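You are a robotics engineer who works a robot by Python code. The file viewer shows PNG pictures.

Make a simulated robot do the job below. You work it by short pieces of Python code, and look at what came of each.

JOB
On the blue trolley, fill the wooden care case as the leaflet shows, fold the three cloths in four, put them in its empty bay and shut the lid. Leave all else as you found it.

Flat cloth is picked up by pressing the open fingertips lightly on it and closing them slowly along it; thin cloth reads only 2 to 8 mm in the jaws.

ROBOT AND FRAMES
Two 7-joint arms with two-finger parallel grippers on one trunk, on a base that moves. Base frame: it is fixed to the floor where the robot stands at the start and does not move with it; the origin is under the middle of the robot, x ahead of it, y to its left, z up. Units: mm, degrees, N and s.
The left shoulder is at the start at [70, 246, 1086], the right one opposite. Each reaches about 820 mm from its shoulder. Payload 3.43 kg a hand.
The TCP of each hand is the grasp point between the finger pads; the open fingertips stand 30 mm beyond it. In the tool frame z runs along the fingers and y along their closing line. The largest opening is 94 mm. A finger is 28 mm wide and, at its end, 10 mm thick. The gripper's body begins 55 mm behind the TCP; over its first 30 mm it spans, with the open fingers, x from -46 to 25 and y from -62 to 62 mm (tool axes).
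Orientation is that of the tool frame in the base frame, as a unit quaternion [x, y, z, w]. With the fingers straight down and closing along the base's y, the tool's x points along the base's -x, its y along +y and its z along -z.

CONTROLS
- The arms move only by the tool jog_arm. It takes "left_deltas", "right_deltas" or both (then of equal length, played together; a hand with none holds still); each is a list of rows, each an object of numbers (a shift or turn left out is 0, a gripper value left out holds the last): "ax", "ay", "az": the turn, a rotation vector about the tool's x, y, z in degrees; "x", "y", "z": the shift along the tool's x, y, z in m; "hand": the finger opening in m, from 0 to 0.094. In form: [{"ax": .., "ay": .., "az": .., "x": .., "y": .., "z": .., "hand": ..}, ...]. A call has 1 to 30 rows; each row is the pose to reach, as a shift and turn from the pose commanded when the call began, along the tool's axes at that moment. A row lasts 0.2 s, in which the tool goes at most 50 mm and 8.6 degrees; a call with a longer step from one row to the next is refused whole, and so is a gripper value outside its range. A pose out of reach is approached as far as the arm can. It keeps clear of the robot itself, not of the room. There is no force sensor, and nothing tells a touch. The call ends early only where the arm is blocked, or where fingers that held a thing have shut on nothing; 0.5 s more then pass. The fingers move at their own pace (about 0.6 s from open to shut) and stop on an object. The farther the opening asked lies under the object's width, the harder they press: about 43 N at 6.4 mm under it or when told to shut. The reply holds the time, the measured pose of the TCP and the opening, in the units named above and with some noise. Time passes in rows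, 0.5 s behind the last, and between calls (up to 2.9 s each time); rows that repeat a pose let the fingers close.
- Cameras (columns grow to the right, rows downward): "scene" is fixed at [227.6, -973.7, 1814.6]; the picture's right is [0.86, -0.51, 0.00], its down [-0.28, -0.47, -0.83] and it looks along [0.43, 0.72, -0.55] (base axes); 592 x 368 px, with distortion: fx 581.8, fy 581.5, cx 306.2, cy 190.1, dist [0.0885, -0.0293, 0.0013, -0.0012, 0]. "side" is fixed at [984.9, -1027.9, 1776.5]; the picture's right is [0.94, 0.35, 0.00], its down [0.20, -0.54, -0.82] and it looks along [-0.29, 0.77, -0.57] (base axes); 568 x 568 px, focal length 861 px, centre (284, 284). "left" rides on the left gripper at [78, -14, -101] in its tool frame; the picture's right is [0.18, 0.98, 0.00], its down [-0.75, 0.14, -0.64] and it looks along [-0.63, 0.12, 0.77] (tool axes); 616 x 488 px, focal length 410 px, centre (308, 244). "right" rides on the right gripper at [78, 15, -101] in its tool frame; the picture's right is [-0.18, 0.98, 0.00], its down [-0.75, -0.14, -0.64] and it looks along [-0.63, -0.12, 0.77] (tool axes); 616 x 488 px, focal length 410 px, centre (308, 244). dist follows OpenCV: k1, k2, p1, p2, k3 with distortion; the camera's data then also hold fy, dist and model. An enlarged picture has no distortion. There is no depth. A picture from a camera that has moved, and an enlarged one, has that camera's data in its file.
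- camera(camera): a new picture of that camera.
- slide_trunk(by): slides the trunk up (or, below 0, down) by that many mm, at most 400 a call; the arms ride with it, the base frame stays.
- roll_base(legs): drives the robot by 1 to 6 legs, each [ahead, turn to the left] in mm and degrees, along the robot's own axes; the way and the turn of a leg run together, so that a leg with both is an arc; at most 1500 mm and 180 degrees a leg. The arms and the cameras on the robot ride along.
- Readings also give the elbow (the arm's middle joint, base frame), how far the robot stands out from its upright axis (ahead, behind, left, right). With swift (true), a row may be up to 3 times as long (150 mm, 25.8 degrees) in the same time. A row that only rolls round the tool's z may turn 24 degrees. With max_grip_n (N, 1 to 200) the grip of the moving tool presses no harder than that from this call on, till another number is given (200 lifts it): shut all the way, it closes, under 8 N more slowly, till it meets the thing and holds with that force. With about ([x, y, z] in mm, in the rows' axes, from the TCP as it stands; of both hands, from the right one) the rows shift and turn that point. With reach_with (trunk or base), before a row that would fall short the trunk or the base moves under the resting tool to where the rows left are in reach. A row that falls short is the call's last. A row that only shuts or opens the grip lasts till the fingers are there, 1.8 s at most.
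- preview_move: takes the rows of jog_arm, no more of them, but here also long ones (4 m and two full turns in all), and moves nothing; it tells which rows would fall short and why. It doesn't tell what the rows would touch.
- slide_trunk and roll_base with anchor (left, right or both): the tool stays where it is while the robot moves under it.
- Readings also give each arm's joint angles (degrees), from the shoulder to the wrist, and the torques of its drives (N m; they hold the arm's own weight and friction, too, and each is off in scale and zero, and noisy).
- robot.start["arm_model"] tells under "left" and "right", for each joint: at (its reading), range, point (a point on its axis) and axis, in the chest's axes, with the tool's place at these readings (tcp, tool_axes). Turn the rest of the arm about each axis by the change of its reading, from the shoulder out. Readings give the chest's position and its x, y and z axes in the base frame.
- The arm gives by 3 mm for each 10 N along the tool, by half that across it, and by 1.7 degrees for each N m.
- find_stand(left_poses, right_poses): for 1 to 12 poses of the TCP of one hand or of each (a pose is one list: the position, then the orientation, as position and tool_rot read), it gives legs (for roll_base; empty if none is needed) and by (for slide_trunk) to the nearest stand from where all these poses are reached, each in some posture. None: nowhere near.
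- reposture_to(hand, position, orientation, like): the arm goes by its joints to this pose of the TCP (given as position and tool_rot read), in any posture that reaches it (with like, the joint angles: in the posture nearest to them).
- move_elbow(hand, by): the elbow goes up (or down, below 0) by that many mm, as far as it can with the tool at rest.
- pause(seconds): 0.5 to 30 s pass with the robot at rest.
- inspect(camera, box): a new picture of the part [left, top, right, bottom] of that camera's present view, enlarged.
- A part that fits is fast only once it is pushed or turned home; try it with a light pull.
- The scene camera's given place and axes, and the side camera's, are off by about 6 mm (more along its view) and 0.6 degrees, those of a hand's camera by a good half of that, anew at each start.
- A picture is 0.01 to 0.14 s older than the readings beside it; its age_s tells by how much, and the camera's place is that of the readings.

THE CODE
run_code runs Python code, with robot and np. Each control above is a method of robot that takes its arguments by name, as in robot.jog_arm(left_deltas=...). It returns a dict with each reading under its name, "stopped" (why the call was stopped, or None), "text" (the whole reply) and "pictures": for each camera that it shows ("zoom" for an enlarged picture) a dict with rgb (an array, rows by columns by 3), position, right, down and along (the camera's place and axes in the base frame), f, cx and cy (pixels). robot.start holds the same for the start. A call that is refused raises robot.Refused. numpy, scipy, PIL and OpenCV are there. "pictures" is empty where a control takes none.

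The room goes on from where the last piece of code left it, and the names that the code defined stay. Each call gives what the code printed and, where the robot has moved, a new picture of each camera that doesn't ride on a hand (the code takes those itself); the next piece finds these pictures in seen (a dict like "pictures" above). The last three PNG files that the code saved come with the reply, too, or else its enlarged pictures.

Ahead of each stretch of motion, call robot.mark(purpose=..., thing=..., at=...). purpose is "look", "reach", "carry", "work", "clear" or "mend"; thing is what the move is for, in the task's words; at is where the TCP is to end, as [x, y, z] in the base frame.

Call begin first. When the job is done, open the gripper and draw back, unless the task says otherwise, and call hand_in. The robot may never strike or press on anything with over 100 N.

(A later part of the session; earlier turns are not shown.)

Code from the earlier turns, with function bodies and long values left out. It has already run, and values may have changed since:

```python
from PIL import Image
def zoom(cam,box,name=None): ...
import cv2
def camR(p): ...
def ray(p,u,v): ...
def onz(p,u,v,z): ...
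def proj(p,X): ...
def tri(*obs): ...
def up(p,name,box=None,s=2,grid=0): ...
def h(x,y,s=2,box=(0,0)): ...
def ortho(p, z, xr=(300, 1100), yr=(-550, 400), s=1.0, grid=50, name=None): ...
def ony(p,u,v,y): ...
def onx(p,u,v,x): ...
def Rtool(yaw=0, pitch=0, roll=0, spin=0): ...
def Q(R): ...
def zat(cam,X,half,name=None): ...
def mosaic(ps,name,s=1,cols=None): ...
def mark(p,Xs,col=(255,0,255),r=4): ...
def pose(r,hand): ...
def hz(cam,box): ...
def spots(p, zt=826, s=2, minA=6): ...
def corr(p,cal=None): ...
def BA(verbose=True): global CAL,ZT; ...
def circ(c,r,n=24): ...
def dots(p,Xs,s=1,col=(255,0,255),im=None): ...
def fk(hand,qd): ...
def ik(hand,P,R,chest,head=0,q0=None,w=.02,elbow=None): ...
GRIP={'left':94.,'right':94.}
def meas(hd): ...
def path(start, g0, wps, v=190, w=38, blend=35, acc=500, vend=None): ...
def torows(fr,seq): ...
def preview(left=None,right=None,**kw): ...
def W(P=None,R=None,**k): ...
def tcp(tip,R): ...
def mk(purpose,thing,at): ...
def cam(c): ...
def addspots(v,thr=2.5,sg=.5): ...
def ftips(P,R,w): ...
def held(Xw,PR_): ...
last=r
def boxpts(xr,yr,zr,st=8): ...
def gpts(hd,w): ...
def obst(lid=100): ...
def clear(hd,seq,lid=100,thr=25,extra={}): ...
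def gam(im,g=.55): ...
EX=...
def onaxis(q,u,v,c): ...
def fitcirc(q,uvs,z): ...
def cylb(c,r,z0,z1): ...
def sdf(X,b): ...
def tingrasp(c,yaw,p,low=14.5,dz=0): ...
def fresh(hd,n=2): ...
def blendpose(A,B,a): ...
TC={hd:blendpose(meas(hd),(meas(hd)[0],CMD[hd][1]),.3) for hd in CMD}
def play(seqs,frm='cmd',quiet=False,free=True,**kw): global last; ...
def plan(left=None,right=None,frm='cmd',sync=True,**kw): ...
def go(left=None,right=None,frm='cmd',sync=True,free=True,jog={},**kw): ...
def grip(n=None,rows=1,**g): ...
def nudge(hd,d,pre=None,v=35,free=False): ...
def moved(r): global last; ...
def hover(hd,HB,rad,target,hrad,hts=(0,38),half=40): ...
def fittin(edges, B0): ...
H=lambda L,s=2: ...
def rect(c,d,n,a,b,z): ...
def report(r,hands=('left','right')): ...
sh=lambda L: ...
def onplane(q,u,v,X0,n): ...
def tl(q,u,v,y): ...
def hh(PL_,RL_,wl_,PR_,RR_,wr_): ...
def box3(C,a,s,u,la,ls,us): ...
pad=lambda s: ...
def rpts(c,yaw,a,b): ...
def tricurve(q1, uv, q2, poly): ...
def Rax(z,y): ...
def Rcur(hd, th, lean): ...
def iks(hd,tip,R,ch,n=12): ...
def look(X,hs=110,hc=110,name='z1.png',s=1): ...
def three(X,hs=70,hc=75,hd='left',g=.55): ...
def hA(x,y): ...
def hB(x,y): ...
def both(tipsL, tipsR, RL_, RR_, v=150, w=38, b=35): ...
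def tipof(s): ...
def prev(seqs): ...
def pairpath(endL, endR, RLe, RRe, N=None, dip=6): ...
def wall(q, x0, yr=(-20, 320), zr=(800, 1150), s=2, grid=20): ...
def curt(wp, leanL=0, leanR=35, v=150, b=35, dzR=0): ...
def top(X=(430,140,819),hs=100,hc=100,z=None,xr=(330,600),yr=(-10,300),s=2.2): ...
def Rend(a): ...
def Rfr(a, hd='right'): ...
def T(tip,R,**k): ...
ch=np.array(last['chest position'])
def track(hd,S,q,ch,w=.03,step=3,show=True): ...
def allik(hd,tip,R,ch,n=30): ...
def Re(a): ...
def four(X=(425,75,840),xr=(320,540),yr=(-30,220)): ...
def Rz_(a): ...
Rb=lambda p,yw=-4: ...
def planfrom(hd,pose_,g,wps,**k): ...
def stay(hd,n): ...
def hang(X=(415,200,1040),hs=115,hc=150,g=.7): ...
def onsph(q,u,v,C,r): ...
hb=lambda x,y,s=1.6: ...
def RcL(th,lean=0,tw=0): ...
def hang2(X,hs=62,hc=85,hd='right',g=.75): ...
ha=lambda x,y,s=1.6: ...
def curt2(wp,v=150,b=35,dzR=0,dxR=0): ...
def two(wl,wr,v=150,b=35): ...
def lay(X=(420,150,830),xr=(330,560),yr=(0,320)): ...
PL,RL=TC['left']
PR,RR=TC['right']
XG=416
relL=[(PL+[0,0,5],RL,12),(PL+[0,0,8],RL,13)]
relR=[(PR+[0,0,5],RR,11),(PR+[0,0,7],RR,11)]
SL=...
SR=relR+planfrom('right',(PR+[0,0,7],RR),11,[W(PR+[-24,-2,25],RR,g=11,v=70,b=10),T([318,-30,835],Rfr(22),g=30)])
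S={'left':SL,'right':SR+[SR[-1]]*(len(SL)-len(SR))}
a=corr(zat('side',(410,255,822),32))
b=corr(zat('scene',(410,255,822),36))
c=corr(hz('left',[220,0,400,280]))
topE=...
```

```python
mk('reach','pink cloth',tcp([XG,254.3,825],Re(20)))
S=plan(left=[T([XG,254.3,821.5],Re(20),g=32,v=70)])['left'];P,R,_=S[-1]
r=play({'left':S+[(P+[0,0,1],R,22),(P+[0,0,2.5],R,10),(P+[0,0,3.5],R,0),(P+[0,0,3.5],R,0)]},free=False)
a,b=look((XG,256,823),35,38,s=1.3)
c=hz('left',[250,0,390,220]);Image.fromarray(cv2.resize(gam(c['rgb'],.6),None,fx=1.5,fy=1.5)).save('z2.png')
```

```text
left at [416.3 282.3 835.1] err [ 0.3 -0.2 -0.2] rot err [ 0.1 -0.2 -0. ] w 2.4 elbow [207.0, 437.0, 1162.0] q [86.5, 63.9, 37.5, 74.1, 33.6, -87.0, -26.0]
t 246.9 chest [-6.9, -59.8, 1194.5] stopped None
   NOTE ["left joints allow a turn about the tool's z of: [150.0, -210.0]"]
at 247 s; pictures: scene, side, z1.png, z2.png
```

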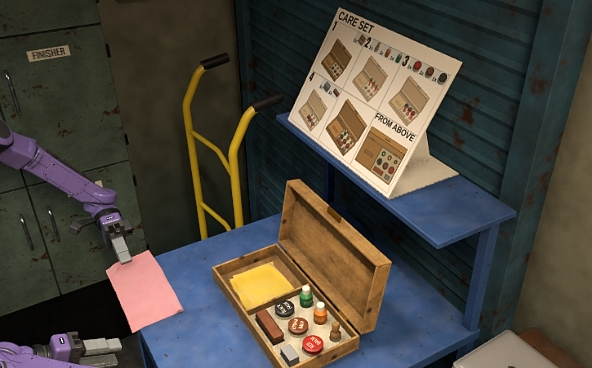

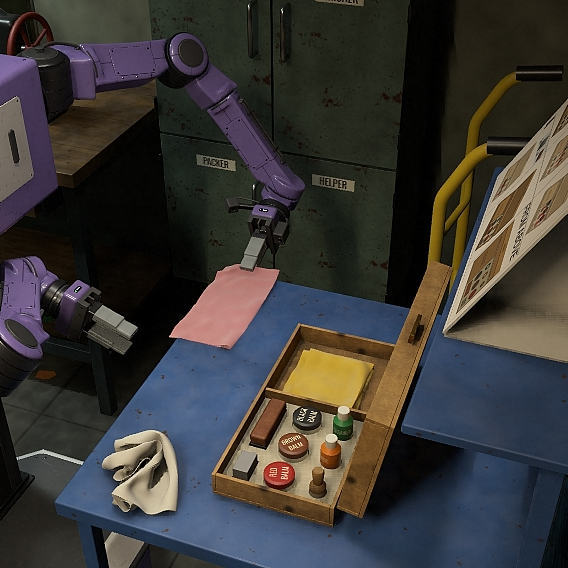

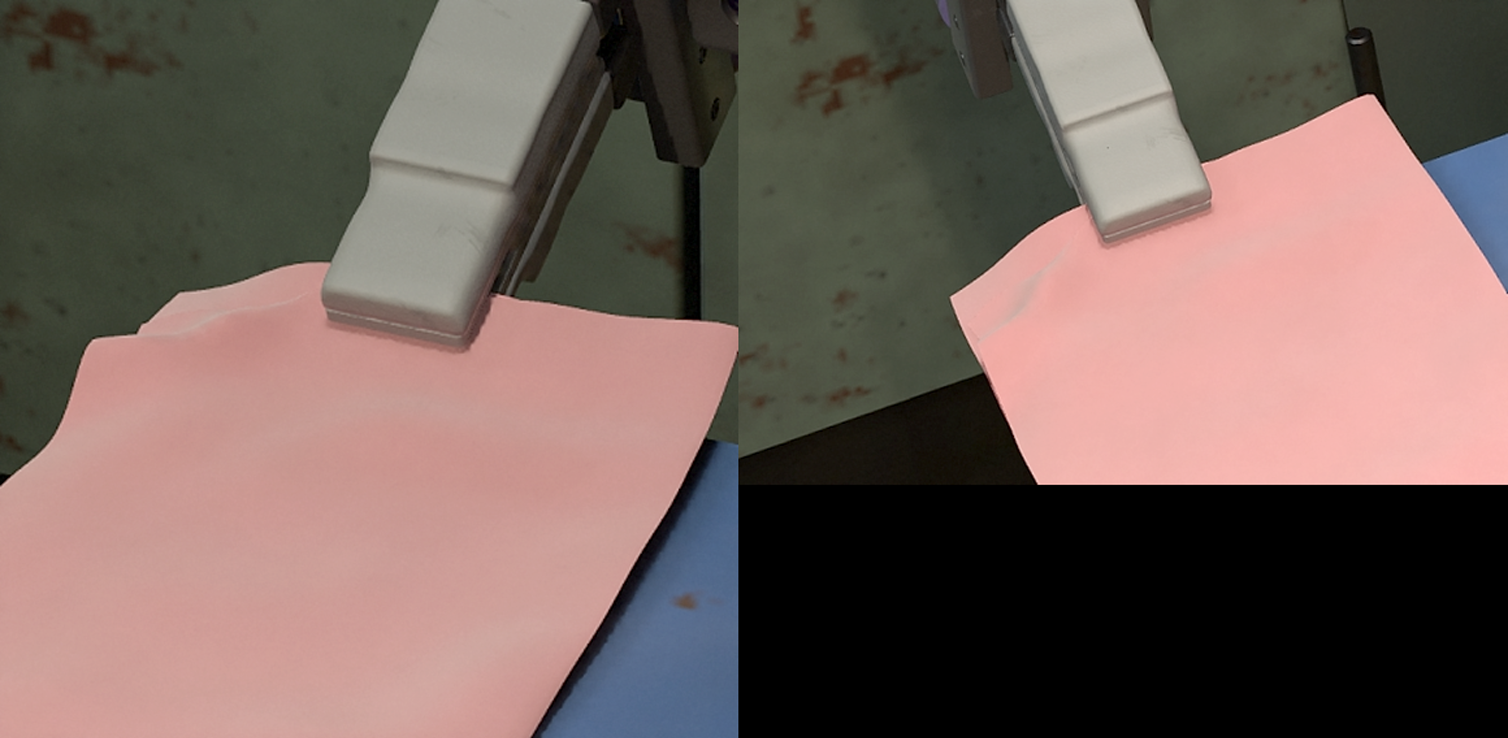

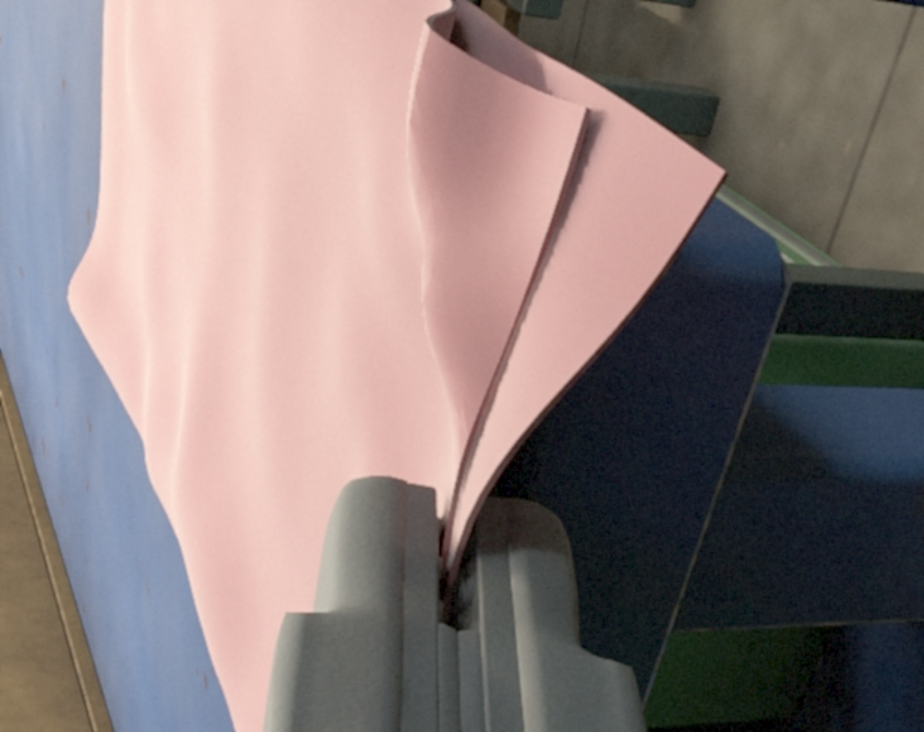

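```python
arc=[(252,840,27),(228,871,52),(192,908,82),(145,928,100),(95,922,118),(42,897,138)]
S=plan(left=[T([XG,y,z],Re(a),v=120) for i,(y,z,a) in enumerate(arc)])
prev(S);mk('work','pink cloth',S['left'][-1][0])
r=play(S)
a,b,c,d=four((425,85,850))
```

```text
18 rows: every row is in reach
left at [416.2  19.9 917. ] err [ 0.2  0.2 -0.1] rot err [ 0.2  0.  -0.1] w 2.3 elbow [339.0, 120.0, 1263.0] q [108.2, -8.6, 45.6, 87.9, -33.0, -115.6, 119.8]
t 251.7 chest [-7.0, -59.7, 1194.5] stopped None
   NOTE ["left joints allow a turn about the tool's z of: [330.0, -60.0]"]
at 252 s; pictures: scene, side, z1.png, z2.png, z3.png
```

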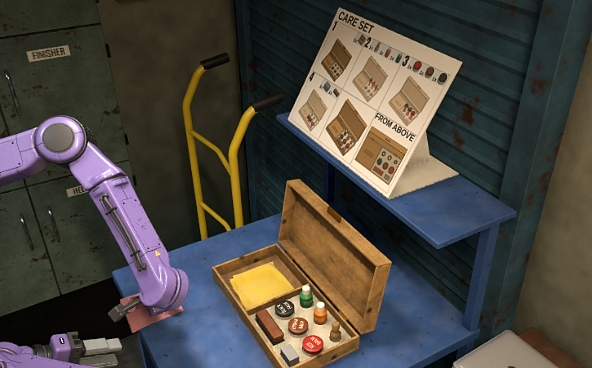

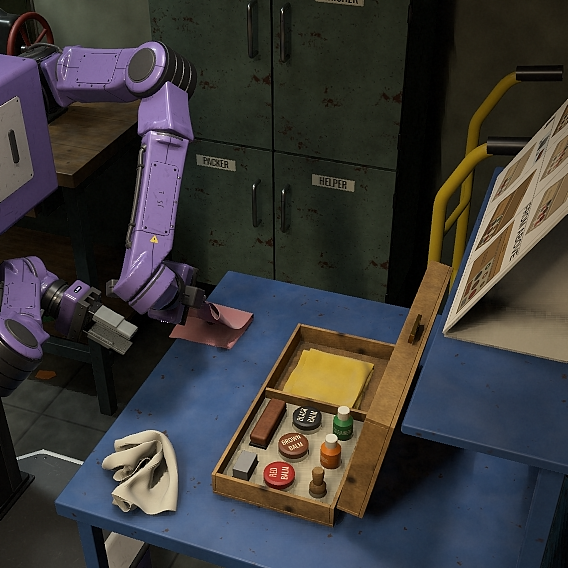

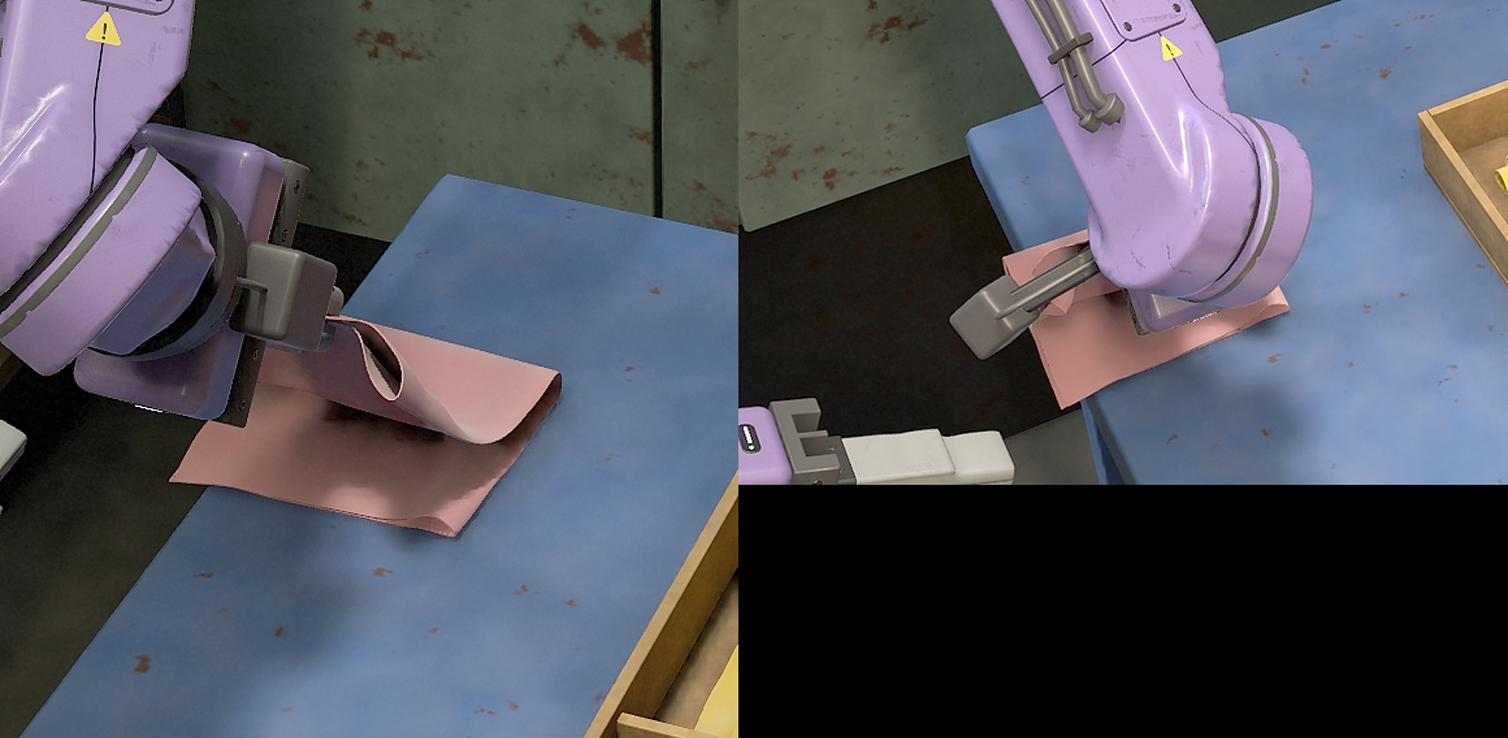

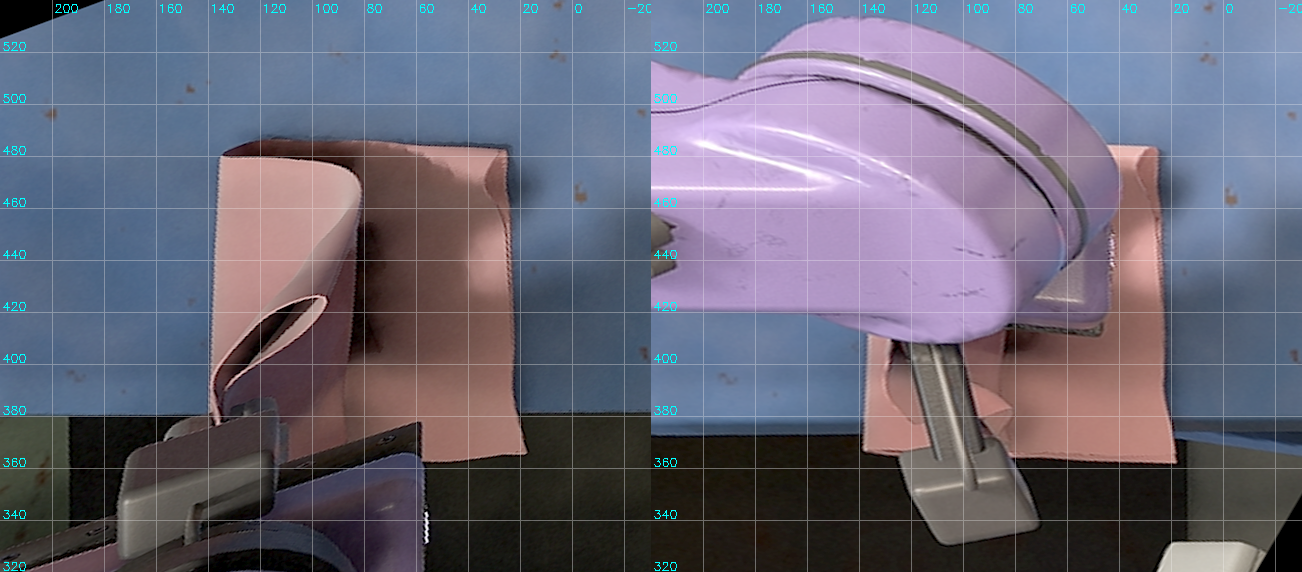

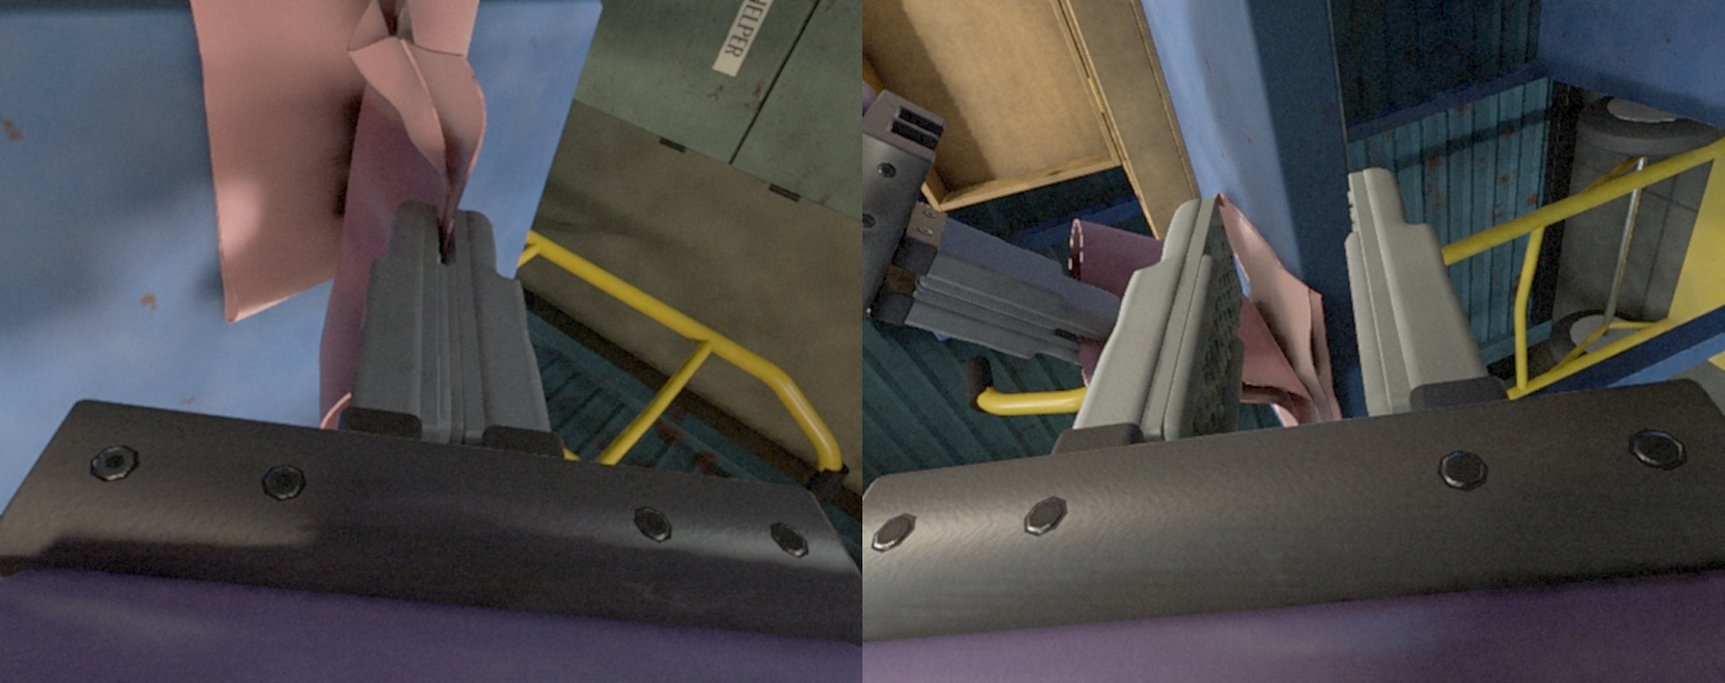

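```python
S=plan(left=[T([416,46,872],Re(137),v=70,b=10),T([416,42,852],Re(136),v=60)])
mk('work','pink cloth',S['left'][-1][0])
r=play(S)
a,b,c,d=four((425,85,840))
```

```text
left at [416.7  20.  872.4] err [ 0.7 -0.4 -0.4] rot err [ 0.3  0.  -0.1] w 2.3 elbow [345.0, 120.0, 1231.0] q [101.8, -8.8, 44.2, 84.7, -39.2, -111.2, 118.7]
t 253.4 chest [-6.8, -60.2, 1193.2] stopped None
   NOTE ["left joints allow a turn about the tool's z of: [320.0, -60.0]"]
at 253 s; pictures: scene, side, z1.png, z2.png, z3.png
```

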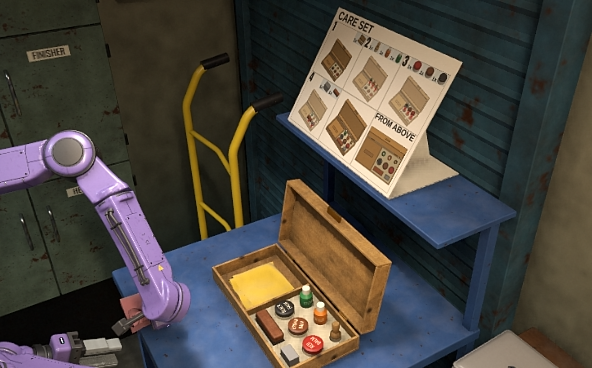

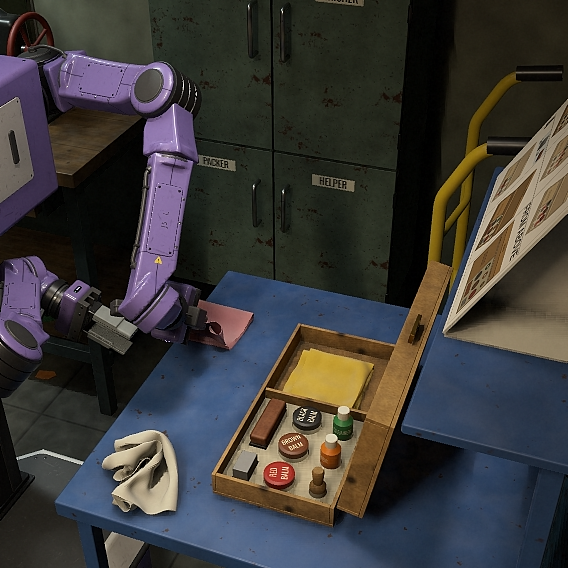

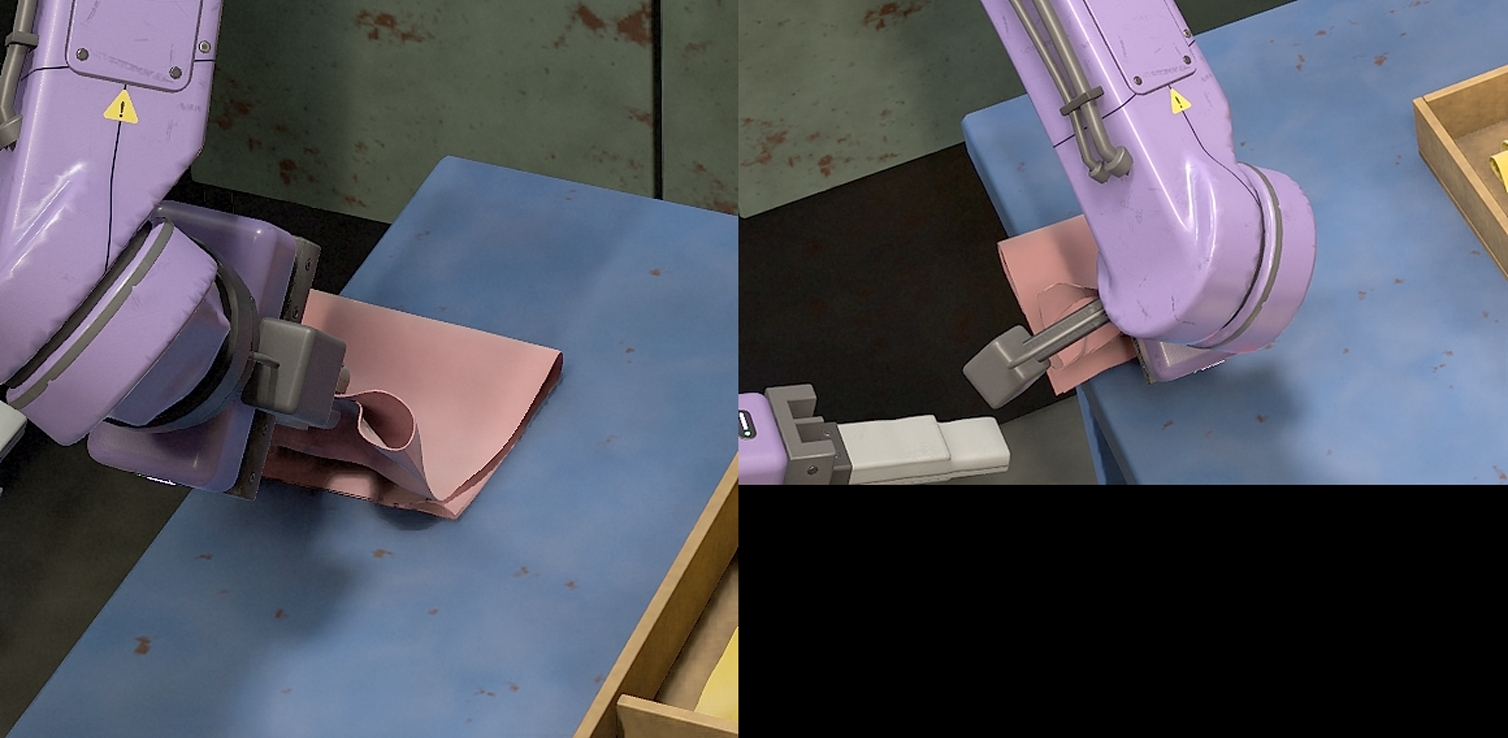

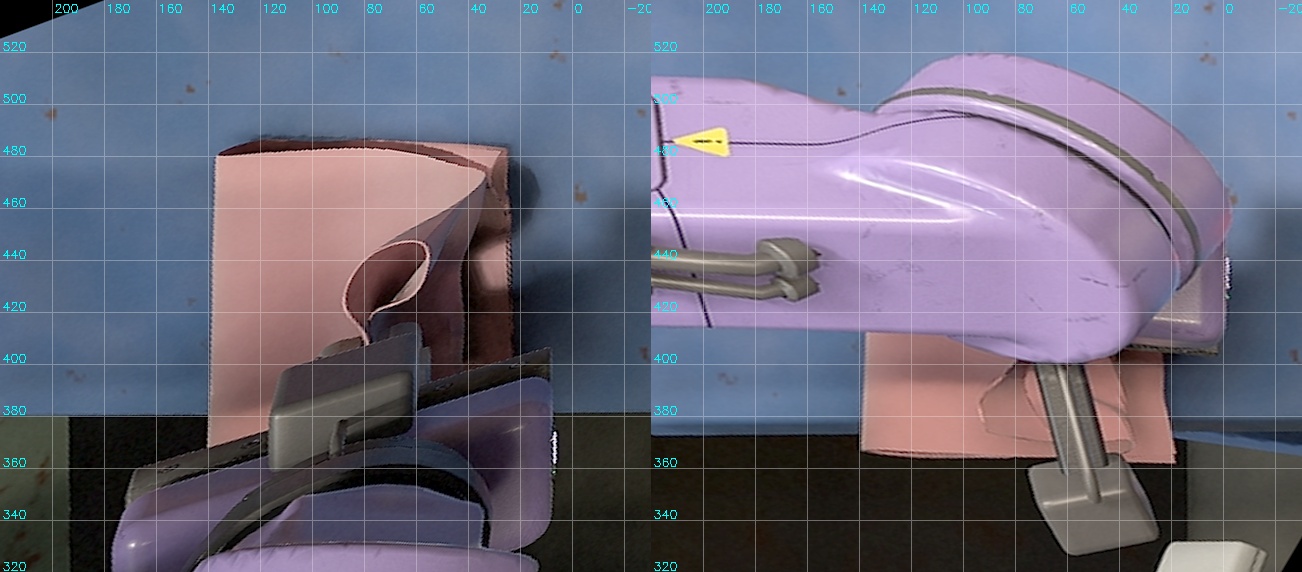

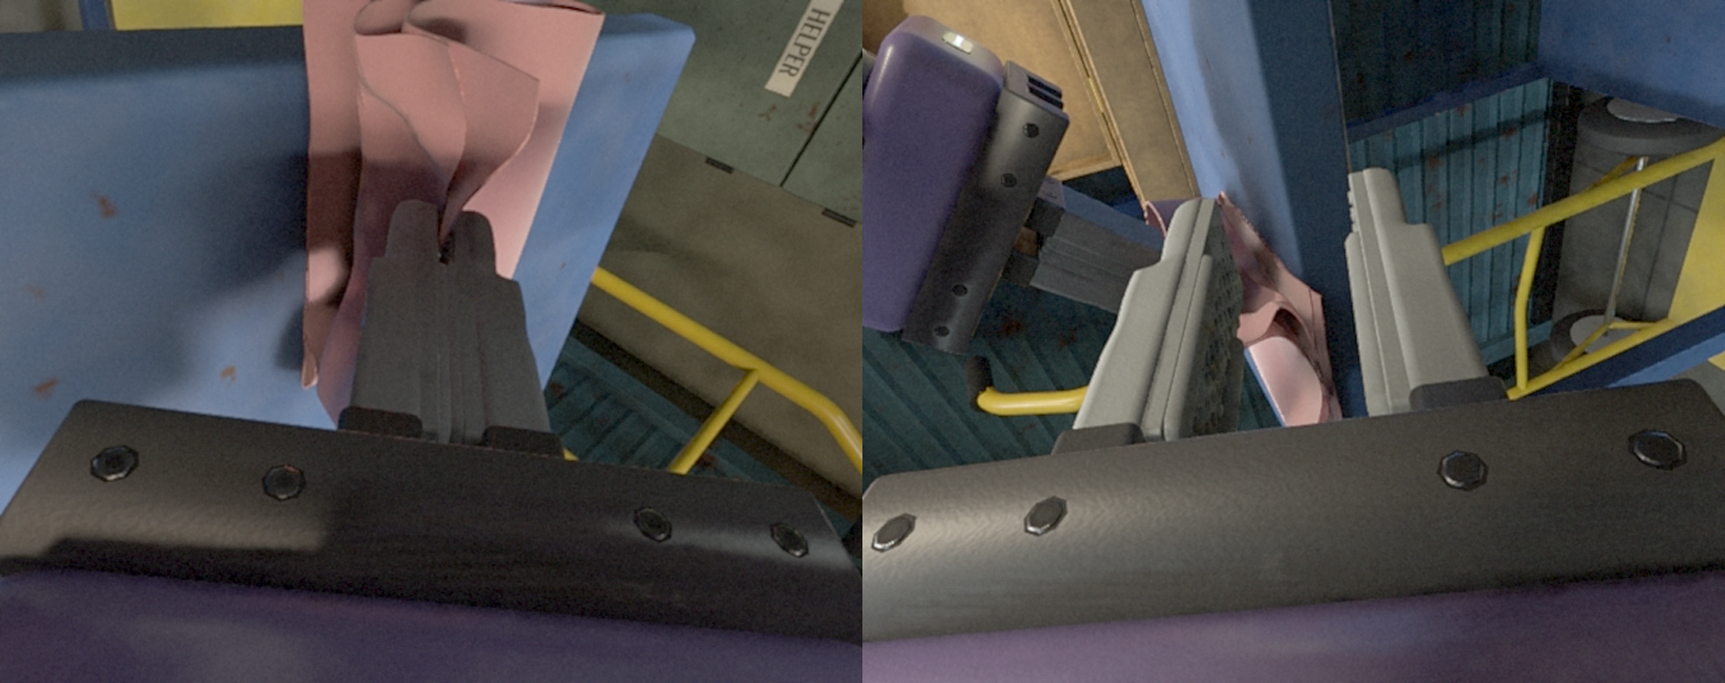

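```python
S=plan(left=[T([416,80,888],Re(124),v=130,b=20),T([416,143,925],Re(112),v=130,b=0)])['left']
S+=planfrom('left',S[-1][:2],GRIP['left'],[T([416,105,896],Re(122),v=110,b=20),T([416,68,864],Re(132),v=100,b=15),T([416,46,845],Re(136),v=80)])
prev({'left':S});mk('mend','pink cloth',S[-1][0])
r=play({'left':S})
a,b,c,d=four((425,85,840))
```

```text
16 rows: every row is in reach
left at [416.   23.8 866.4] err [ 0.  -0.6  0.6] rot err [ 0.2 -0.   0.4] w 2.3 elbow [346.0, 123.0, 1227.0] q [101.2, -8.3, 43.9, 84.8, -40.0, -110.6, 118.9]
t 257.0 chest [-6.8, -60.2, 1192.8] stopped None
   NOTE ["left joints allow a turn about the tool's z of: [320.0, -60.0]"]
at 257 s; pictures: scene, side, z1.png, z2.png, z3.png
```

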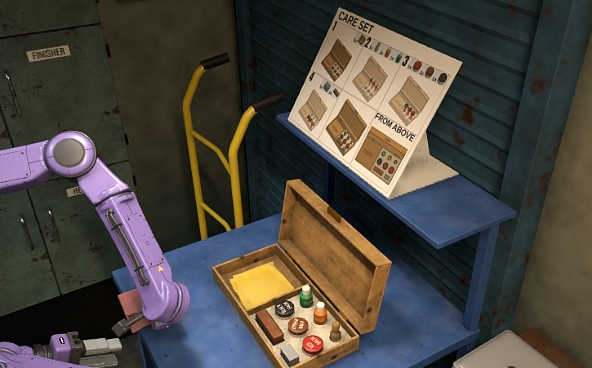

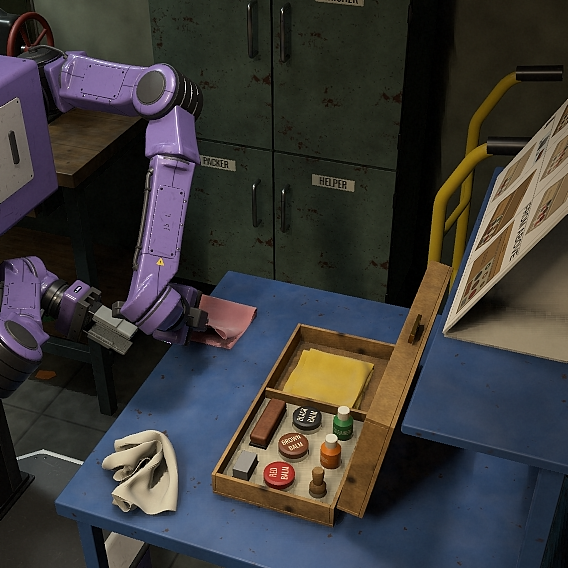

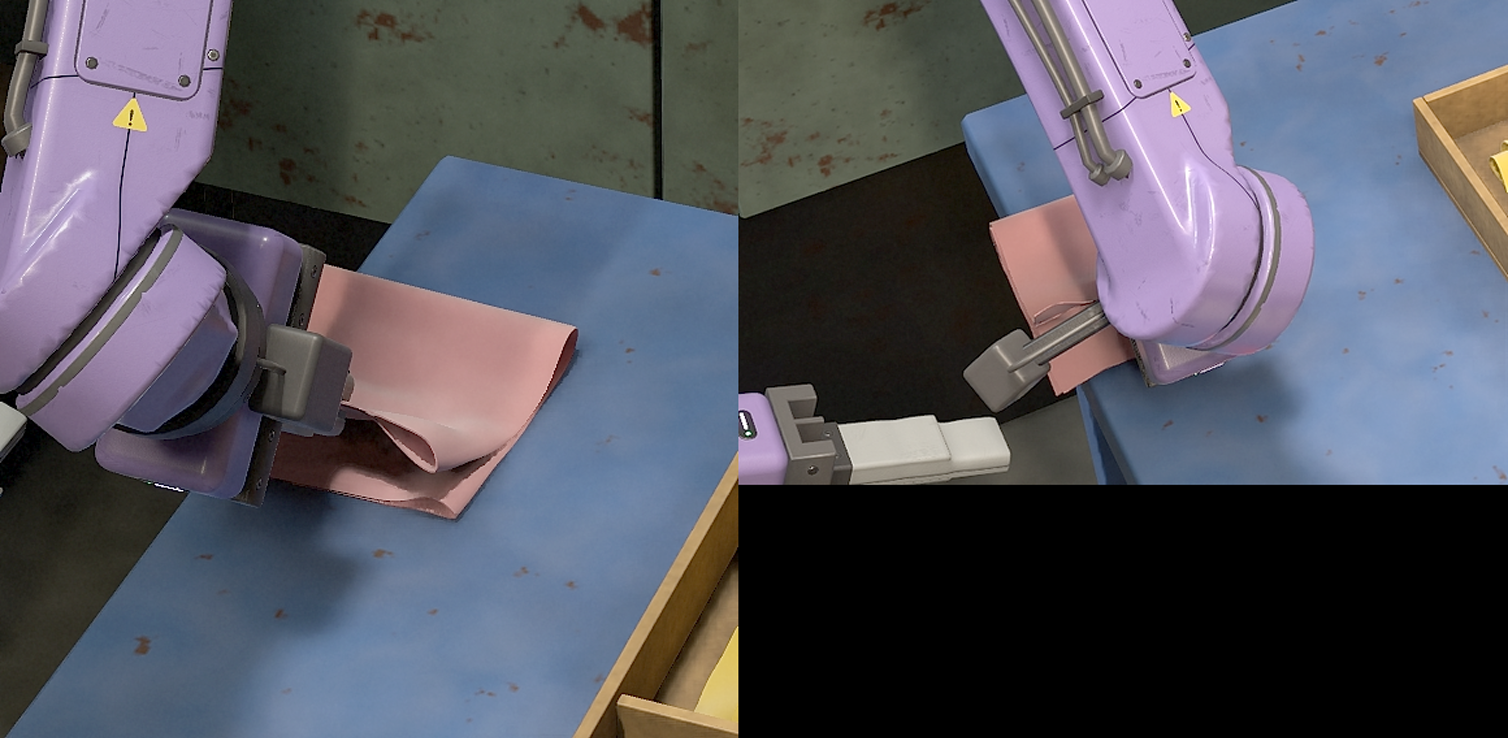

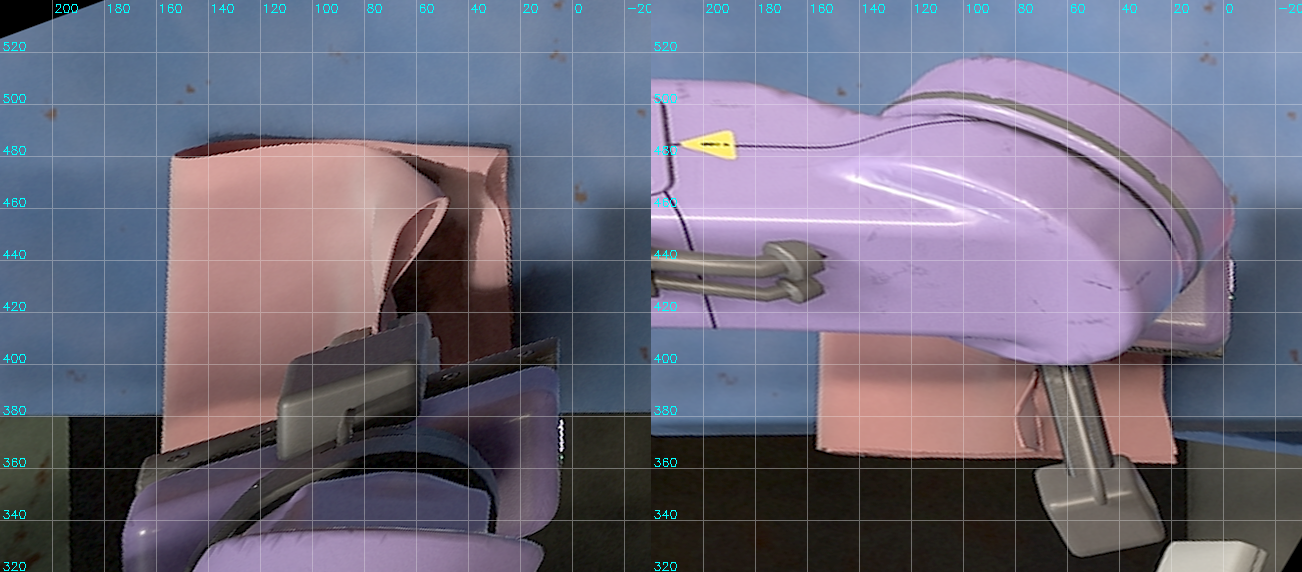

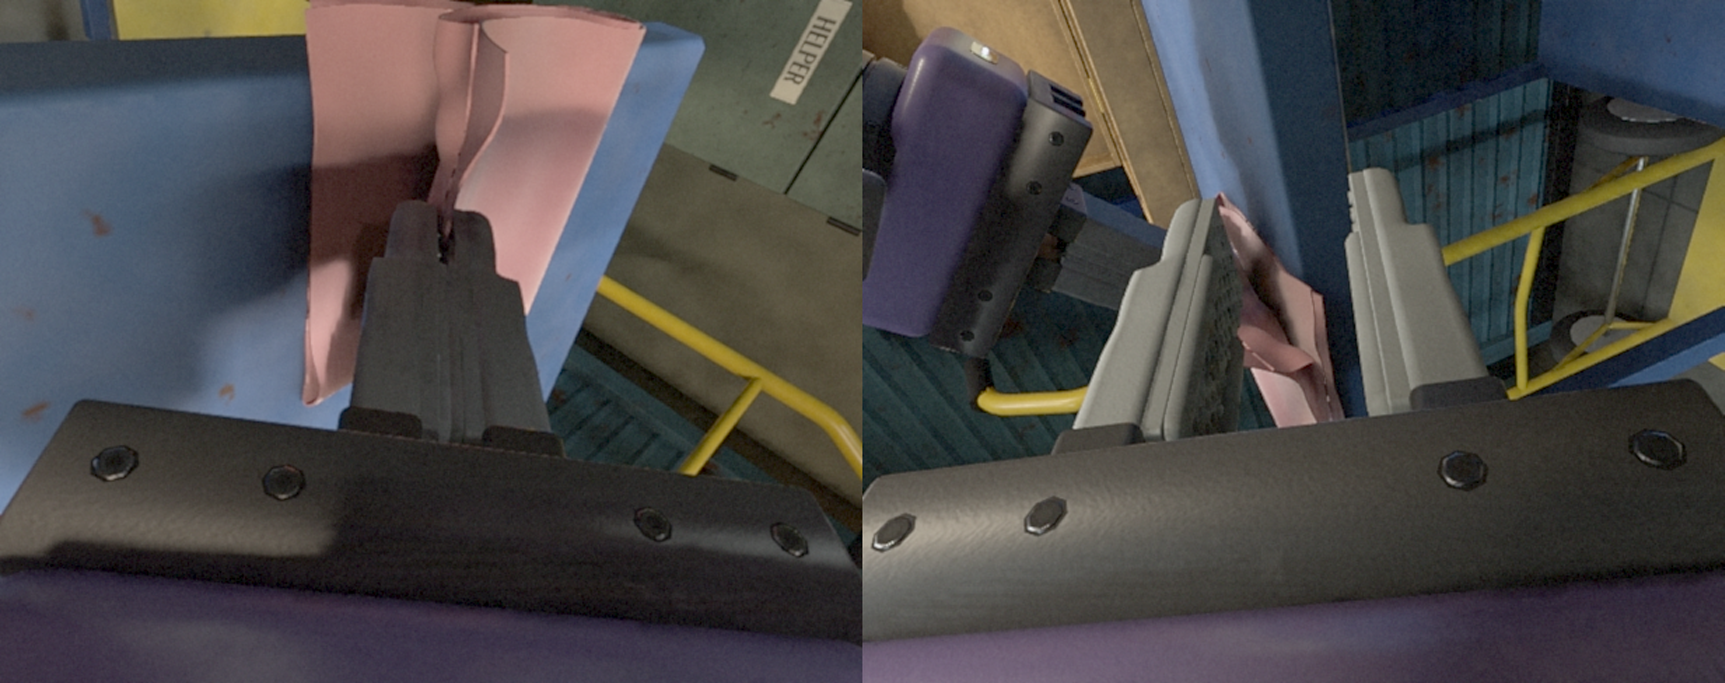

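```python
S=plan(left=[T([416,36,848],Re(136),v=50,b=5),T([416,31,835],Re(136),v=45)])
mk('work','pink cloth',S['left'][-1][0])
r=play(S)
a,b,c,d=four((425,85,840))
```

```text
left at [416.    9.2 855.6] err [ 0.  -0.2 -0.2] rot err [0.2 0.  0.3] w 2.3 elbow [344.0, 108.0, 1215.0] q [99.0, -11.3, 43.4, 80.8, -39.4, -110.6, 118.4]
t 258.0 chest [-6.7, -60.1, 1192.8] stopped None
   NOTE ["left joints allow a turn about the tool's z of: [320.0, -60.0]"]
at 258 s; pictures: scene, side, z1.png, z2.png, z3.png
```

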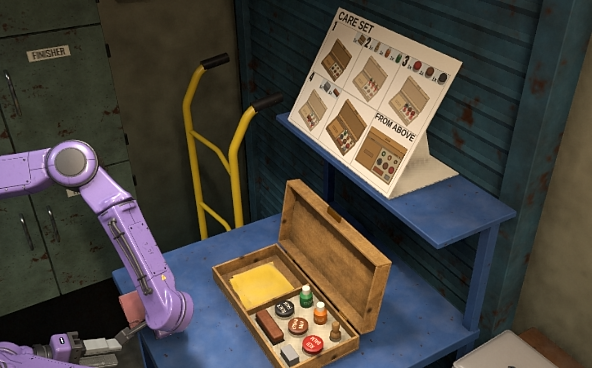

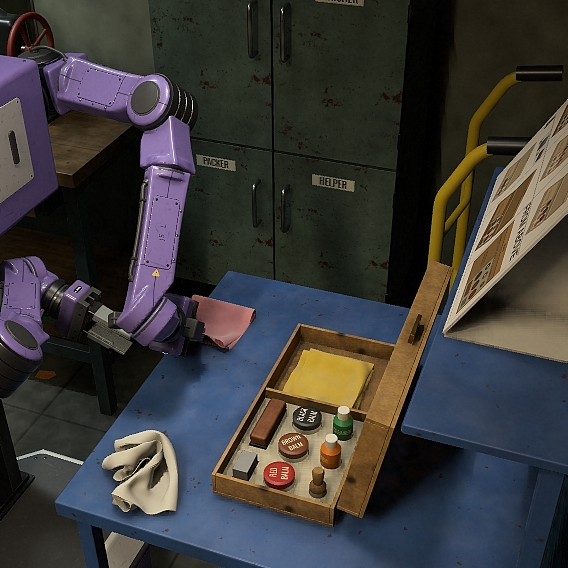

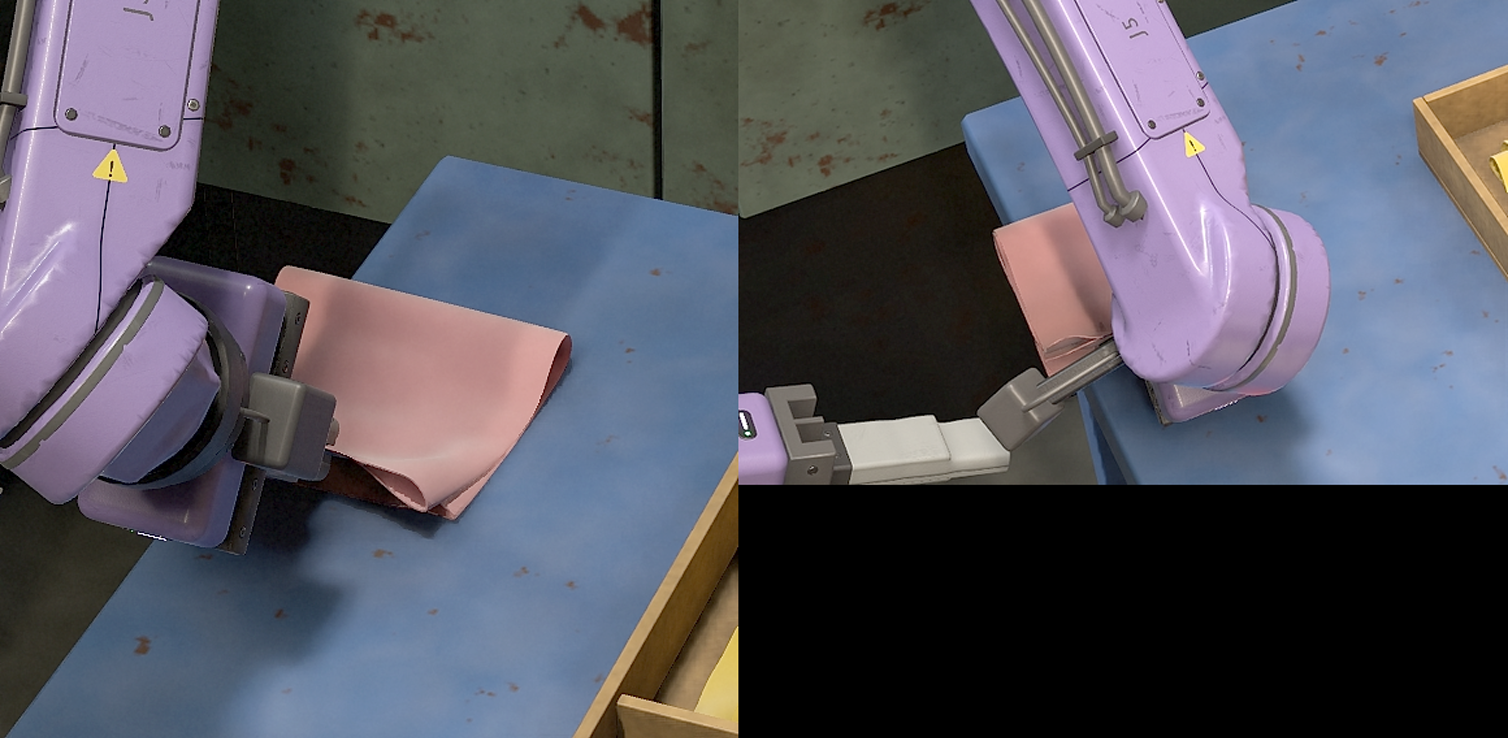

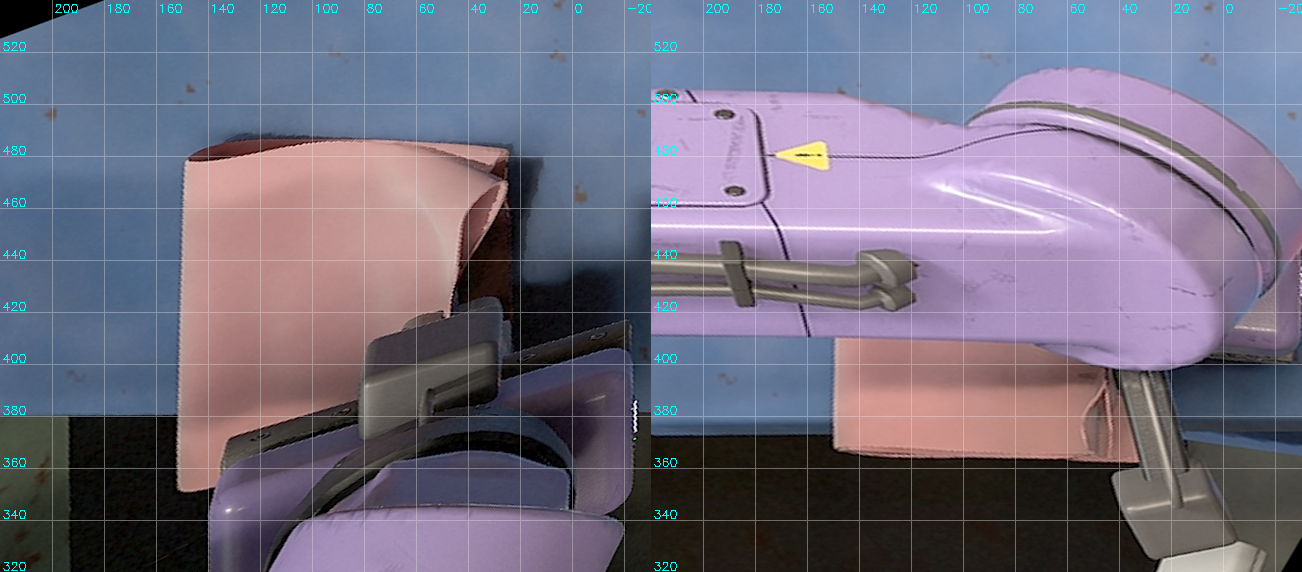

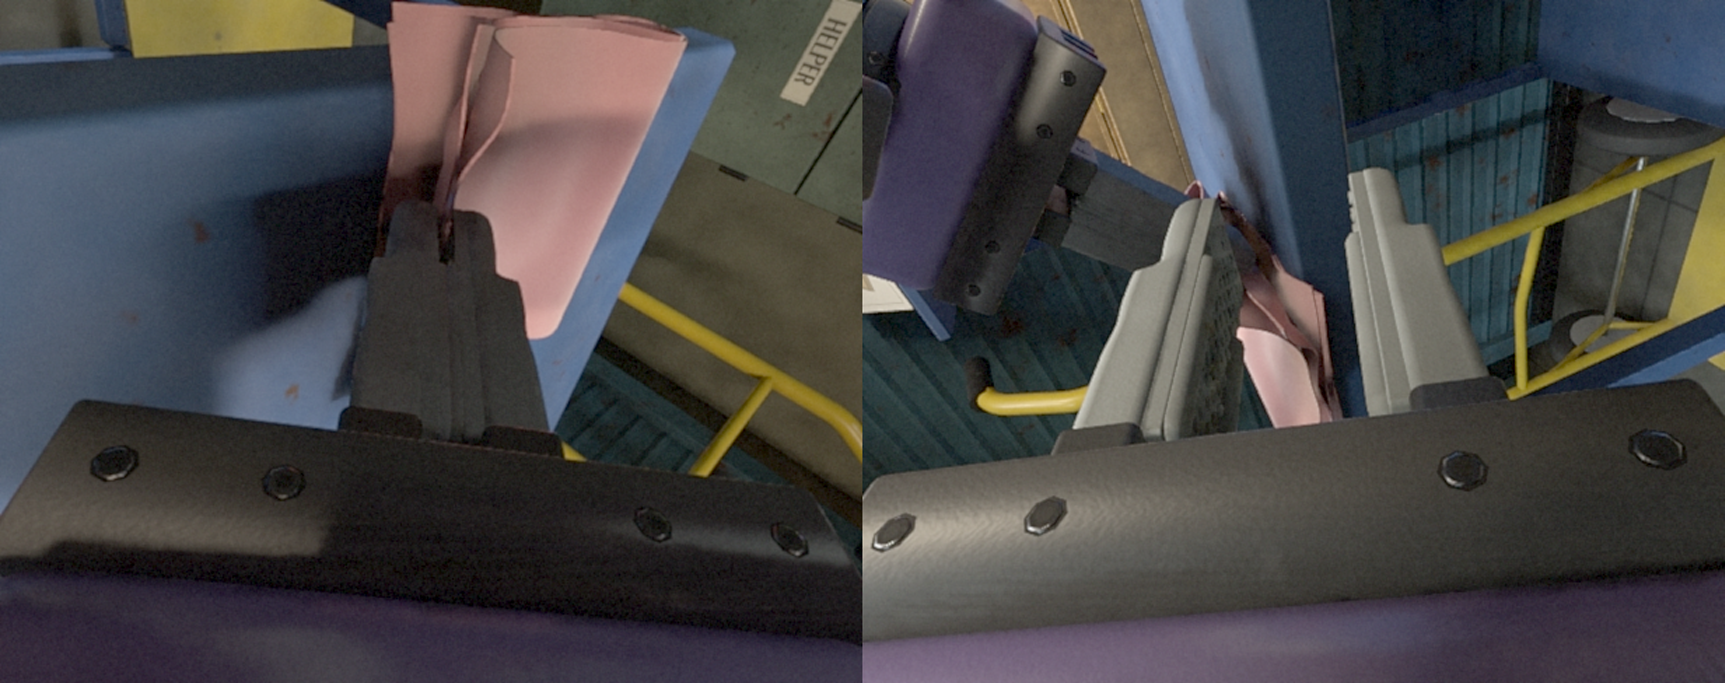

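```python
aw=corr(zat('side',(480,-290,835),55));Image.fromarray(cv2.resize(gam(aw['rgb'],1.0),None,fx=2,fy=2,interpolation=cv2.INTER_CUBIC)).save('z1.png')
P,R=TC['left'];LW=Rtool(-90,78)
rel=[(P+[0,0,1.5],R,12),(P+[0,0,3],R,12)]
SL=rel+planfrom('left',(P+[0,0,3],R),12,[W(P+[0,-14,12],R,g=12,v=60,b=8),W(P+[5,-10,60],Re(126),g=16,v=150,b=25),T([430,150,965],Rtool(-35,10),g=26,b=60),T([410,250,990],Rtool(-90,50),g=38)])
prev({'left':SL});o=track('left',SL,np.array(last['left_joint angles']),ch,step=3)
for x in allik('left',[410,130,985],LW,ch)[:6]: print(x)
```

```text
22 rows: every row is in reach
0 [416.  31. 836.] [  99.  -11.   44.   81.  -40. -111.  118.] 0.0 [ 342.  109. 1216.]
3 [417.  17. 852.] [ 101.  -12.   45.   81.  -37. -112.  118.] 0.0 [ 340.  106. 1226.]
6 [424.  46. 906.] [ 110.   12.   55.  104.  -52. -101.  108.] 0.0 [ 339.  221. 1277.]
9 [428. 102. 937.] [112.  42.  60. 122. -67. -92.  82.] 0.0 [ 285.  359. 1267.]
12 [428. 155. 961.] [111.  68.  65. 127. -67. -83.  45.] 0.0 [ 192.  445. 1229.]
15 [425. 186. 972.] [108.  84.  67. 127. -60. -74.   5.] 0.0 [ 119.  472. 1200.]
18 [418. 219. 981.] [107.  92.  66. 119. -39. -74. -35.] 0.0 [  81.  477. 1187.]
21 [410. 250. 990.] [106.  92.  64. 107. -17. -86. -62.] 0.0 [  84.  477. 1186.]
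(36, array([102.,  79.,  50., 108.,  14., -68., -97.]), array([ 141.,  467., 1190.]))
(36, array([ 121.,   74.,   27.,  108.,   24.,  -68., -104.]), array([ 157.,  461., 1219.]))
(36, array([ 83.,  81.,  70., 108.,  10., -69., -93.]), array([ 133.,  468., 1175.]))
(36, array([106.,  79.,  45., 108.,  16., -68., -98.]), array([ 143.,  466., 1194.]))
(36, array([ 78.,  81.,  76., 108.,   9., -69., -92.]), array([ 131.,  468., 1172.]))
(36, array([ 79.,  81.,  75., 108.,   9., -69., -92.]), array([ 131.,  468., 1172.]))
at 258 s; pictures: scene, side, z1.png
```

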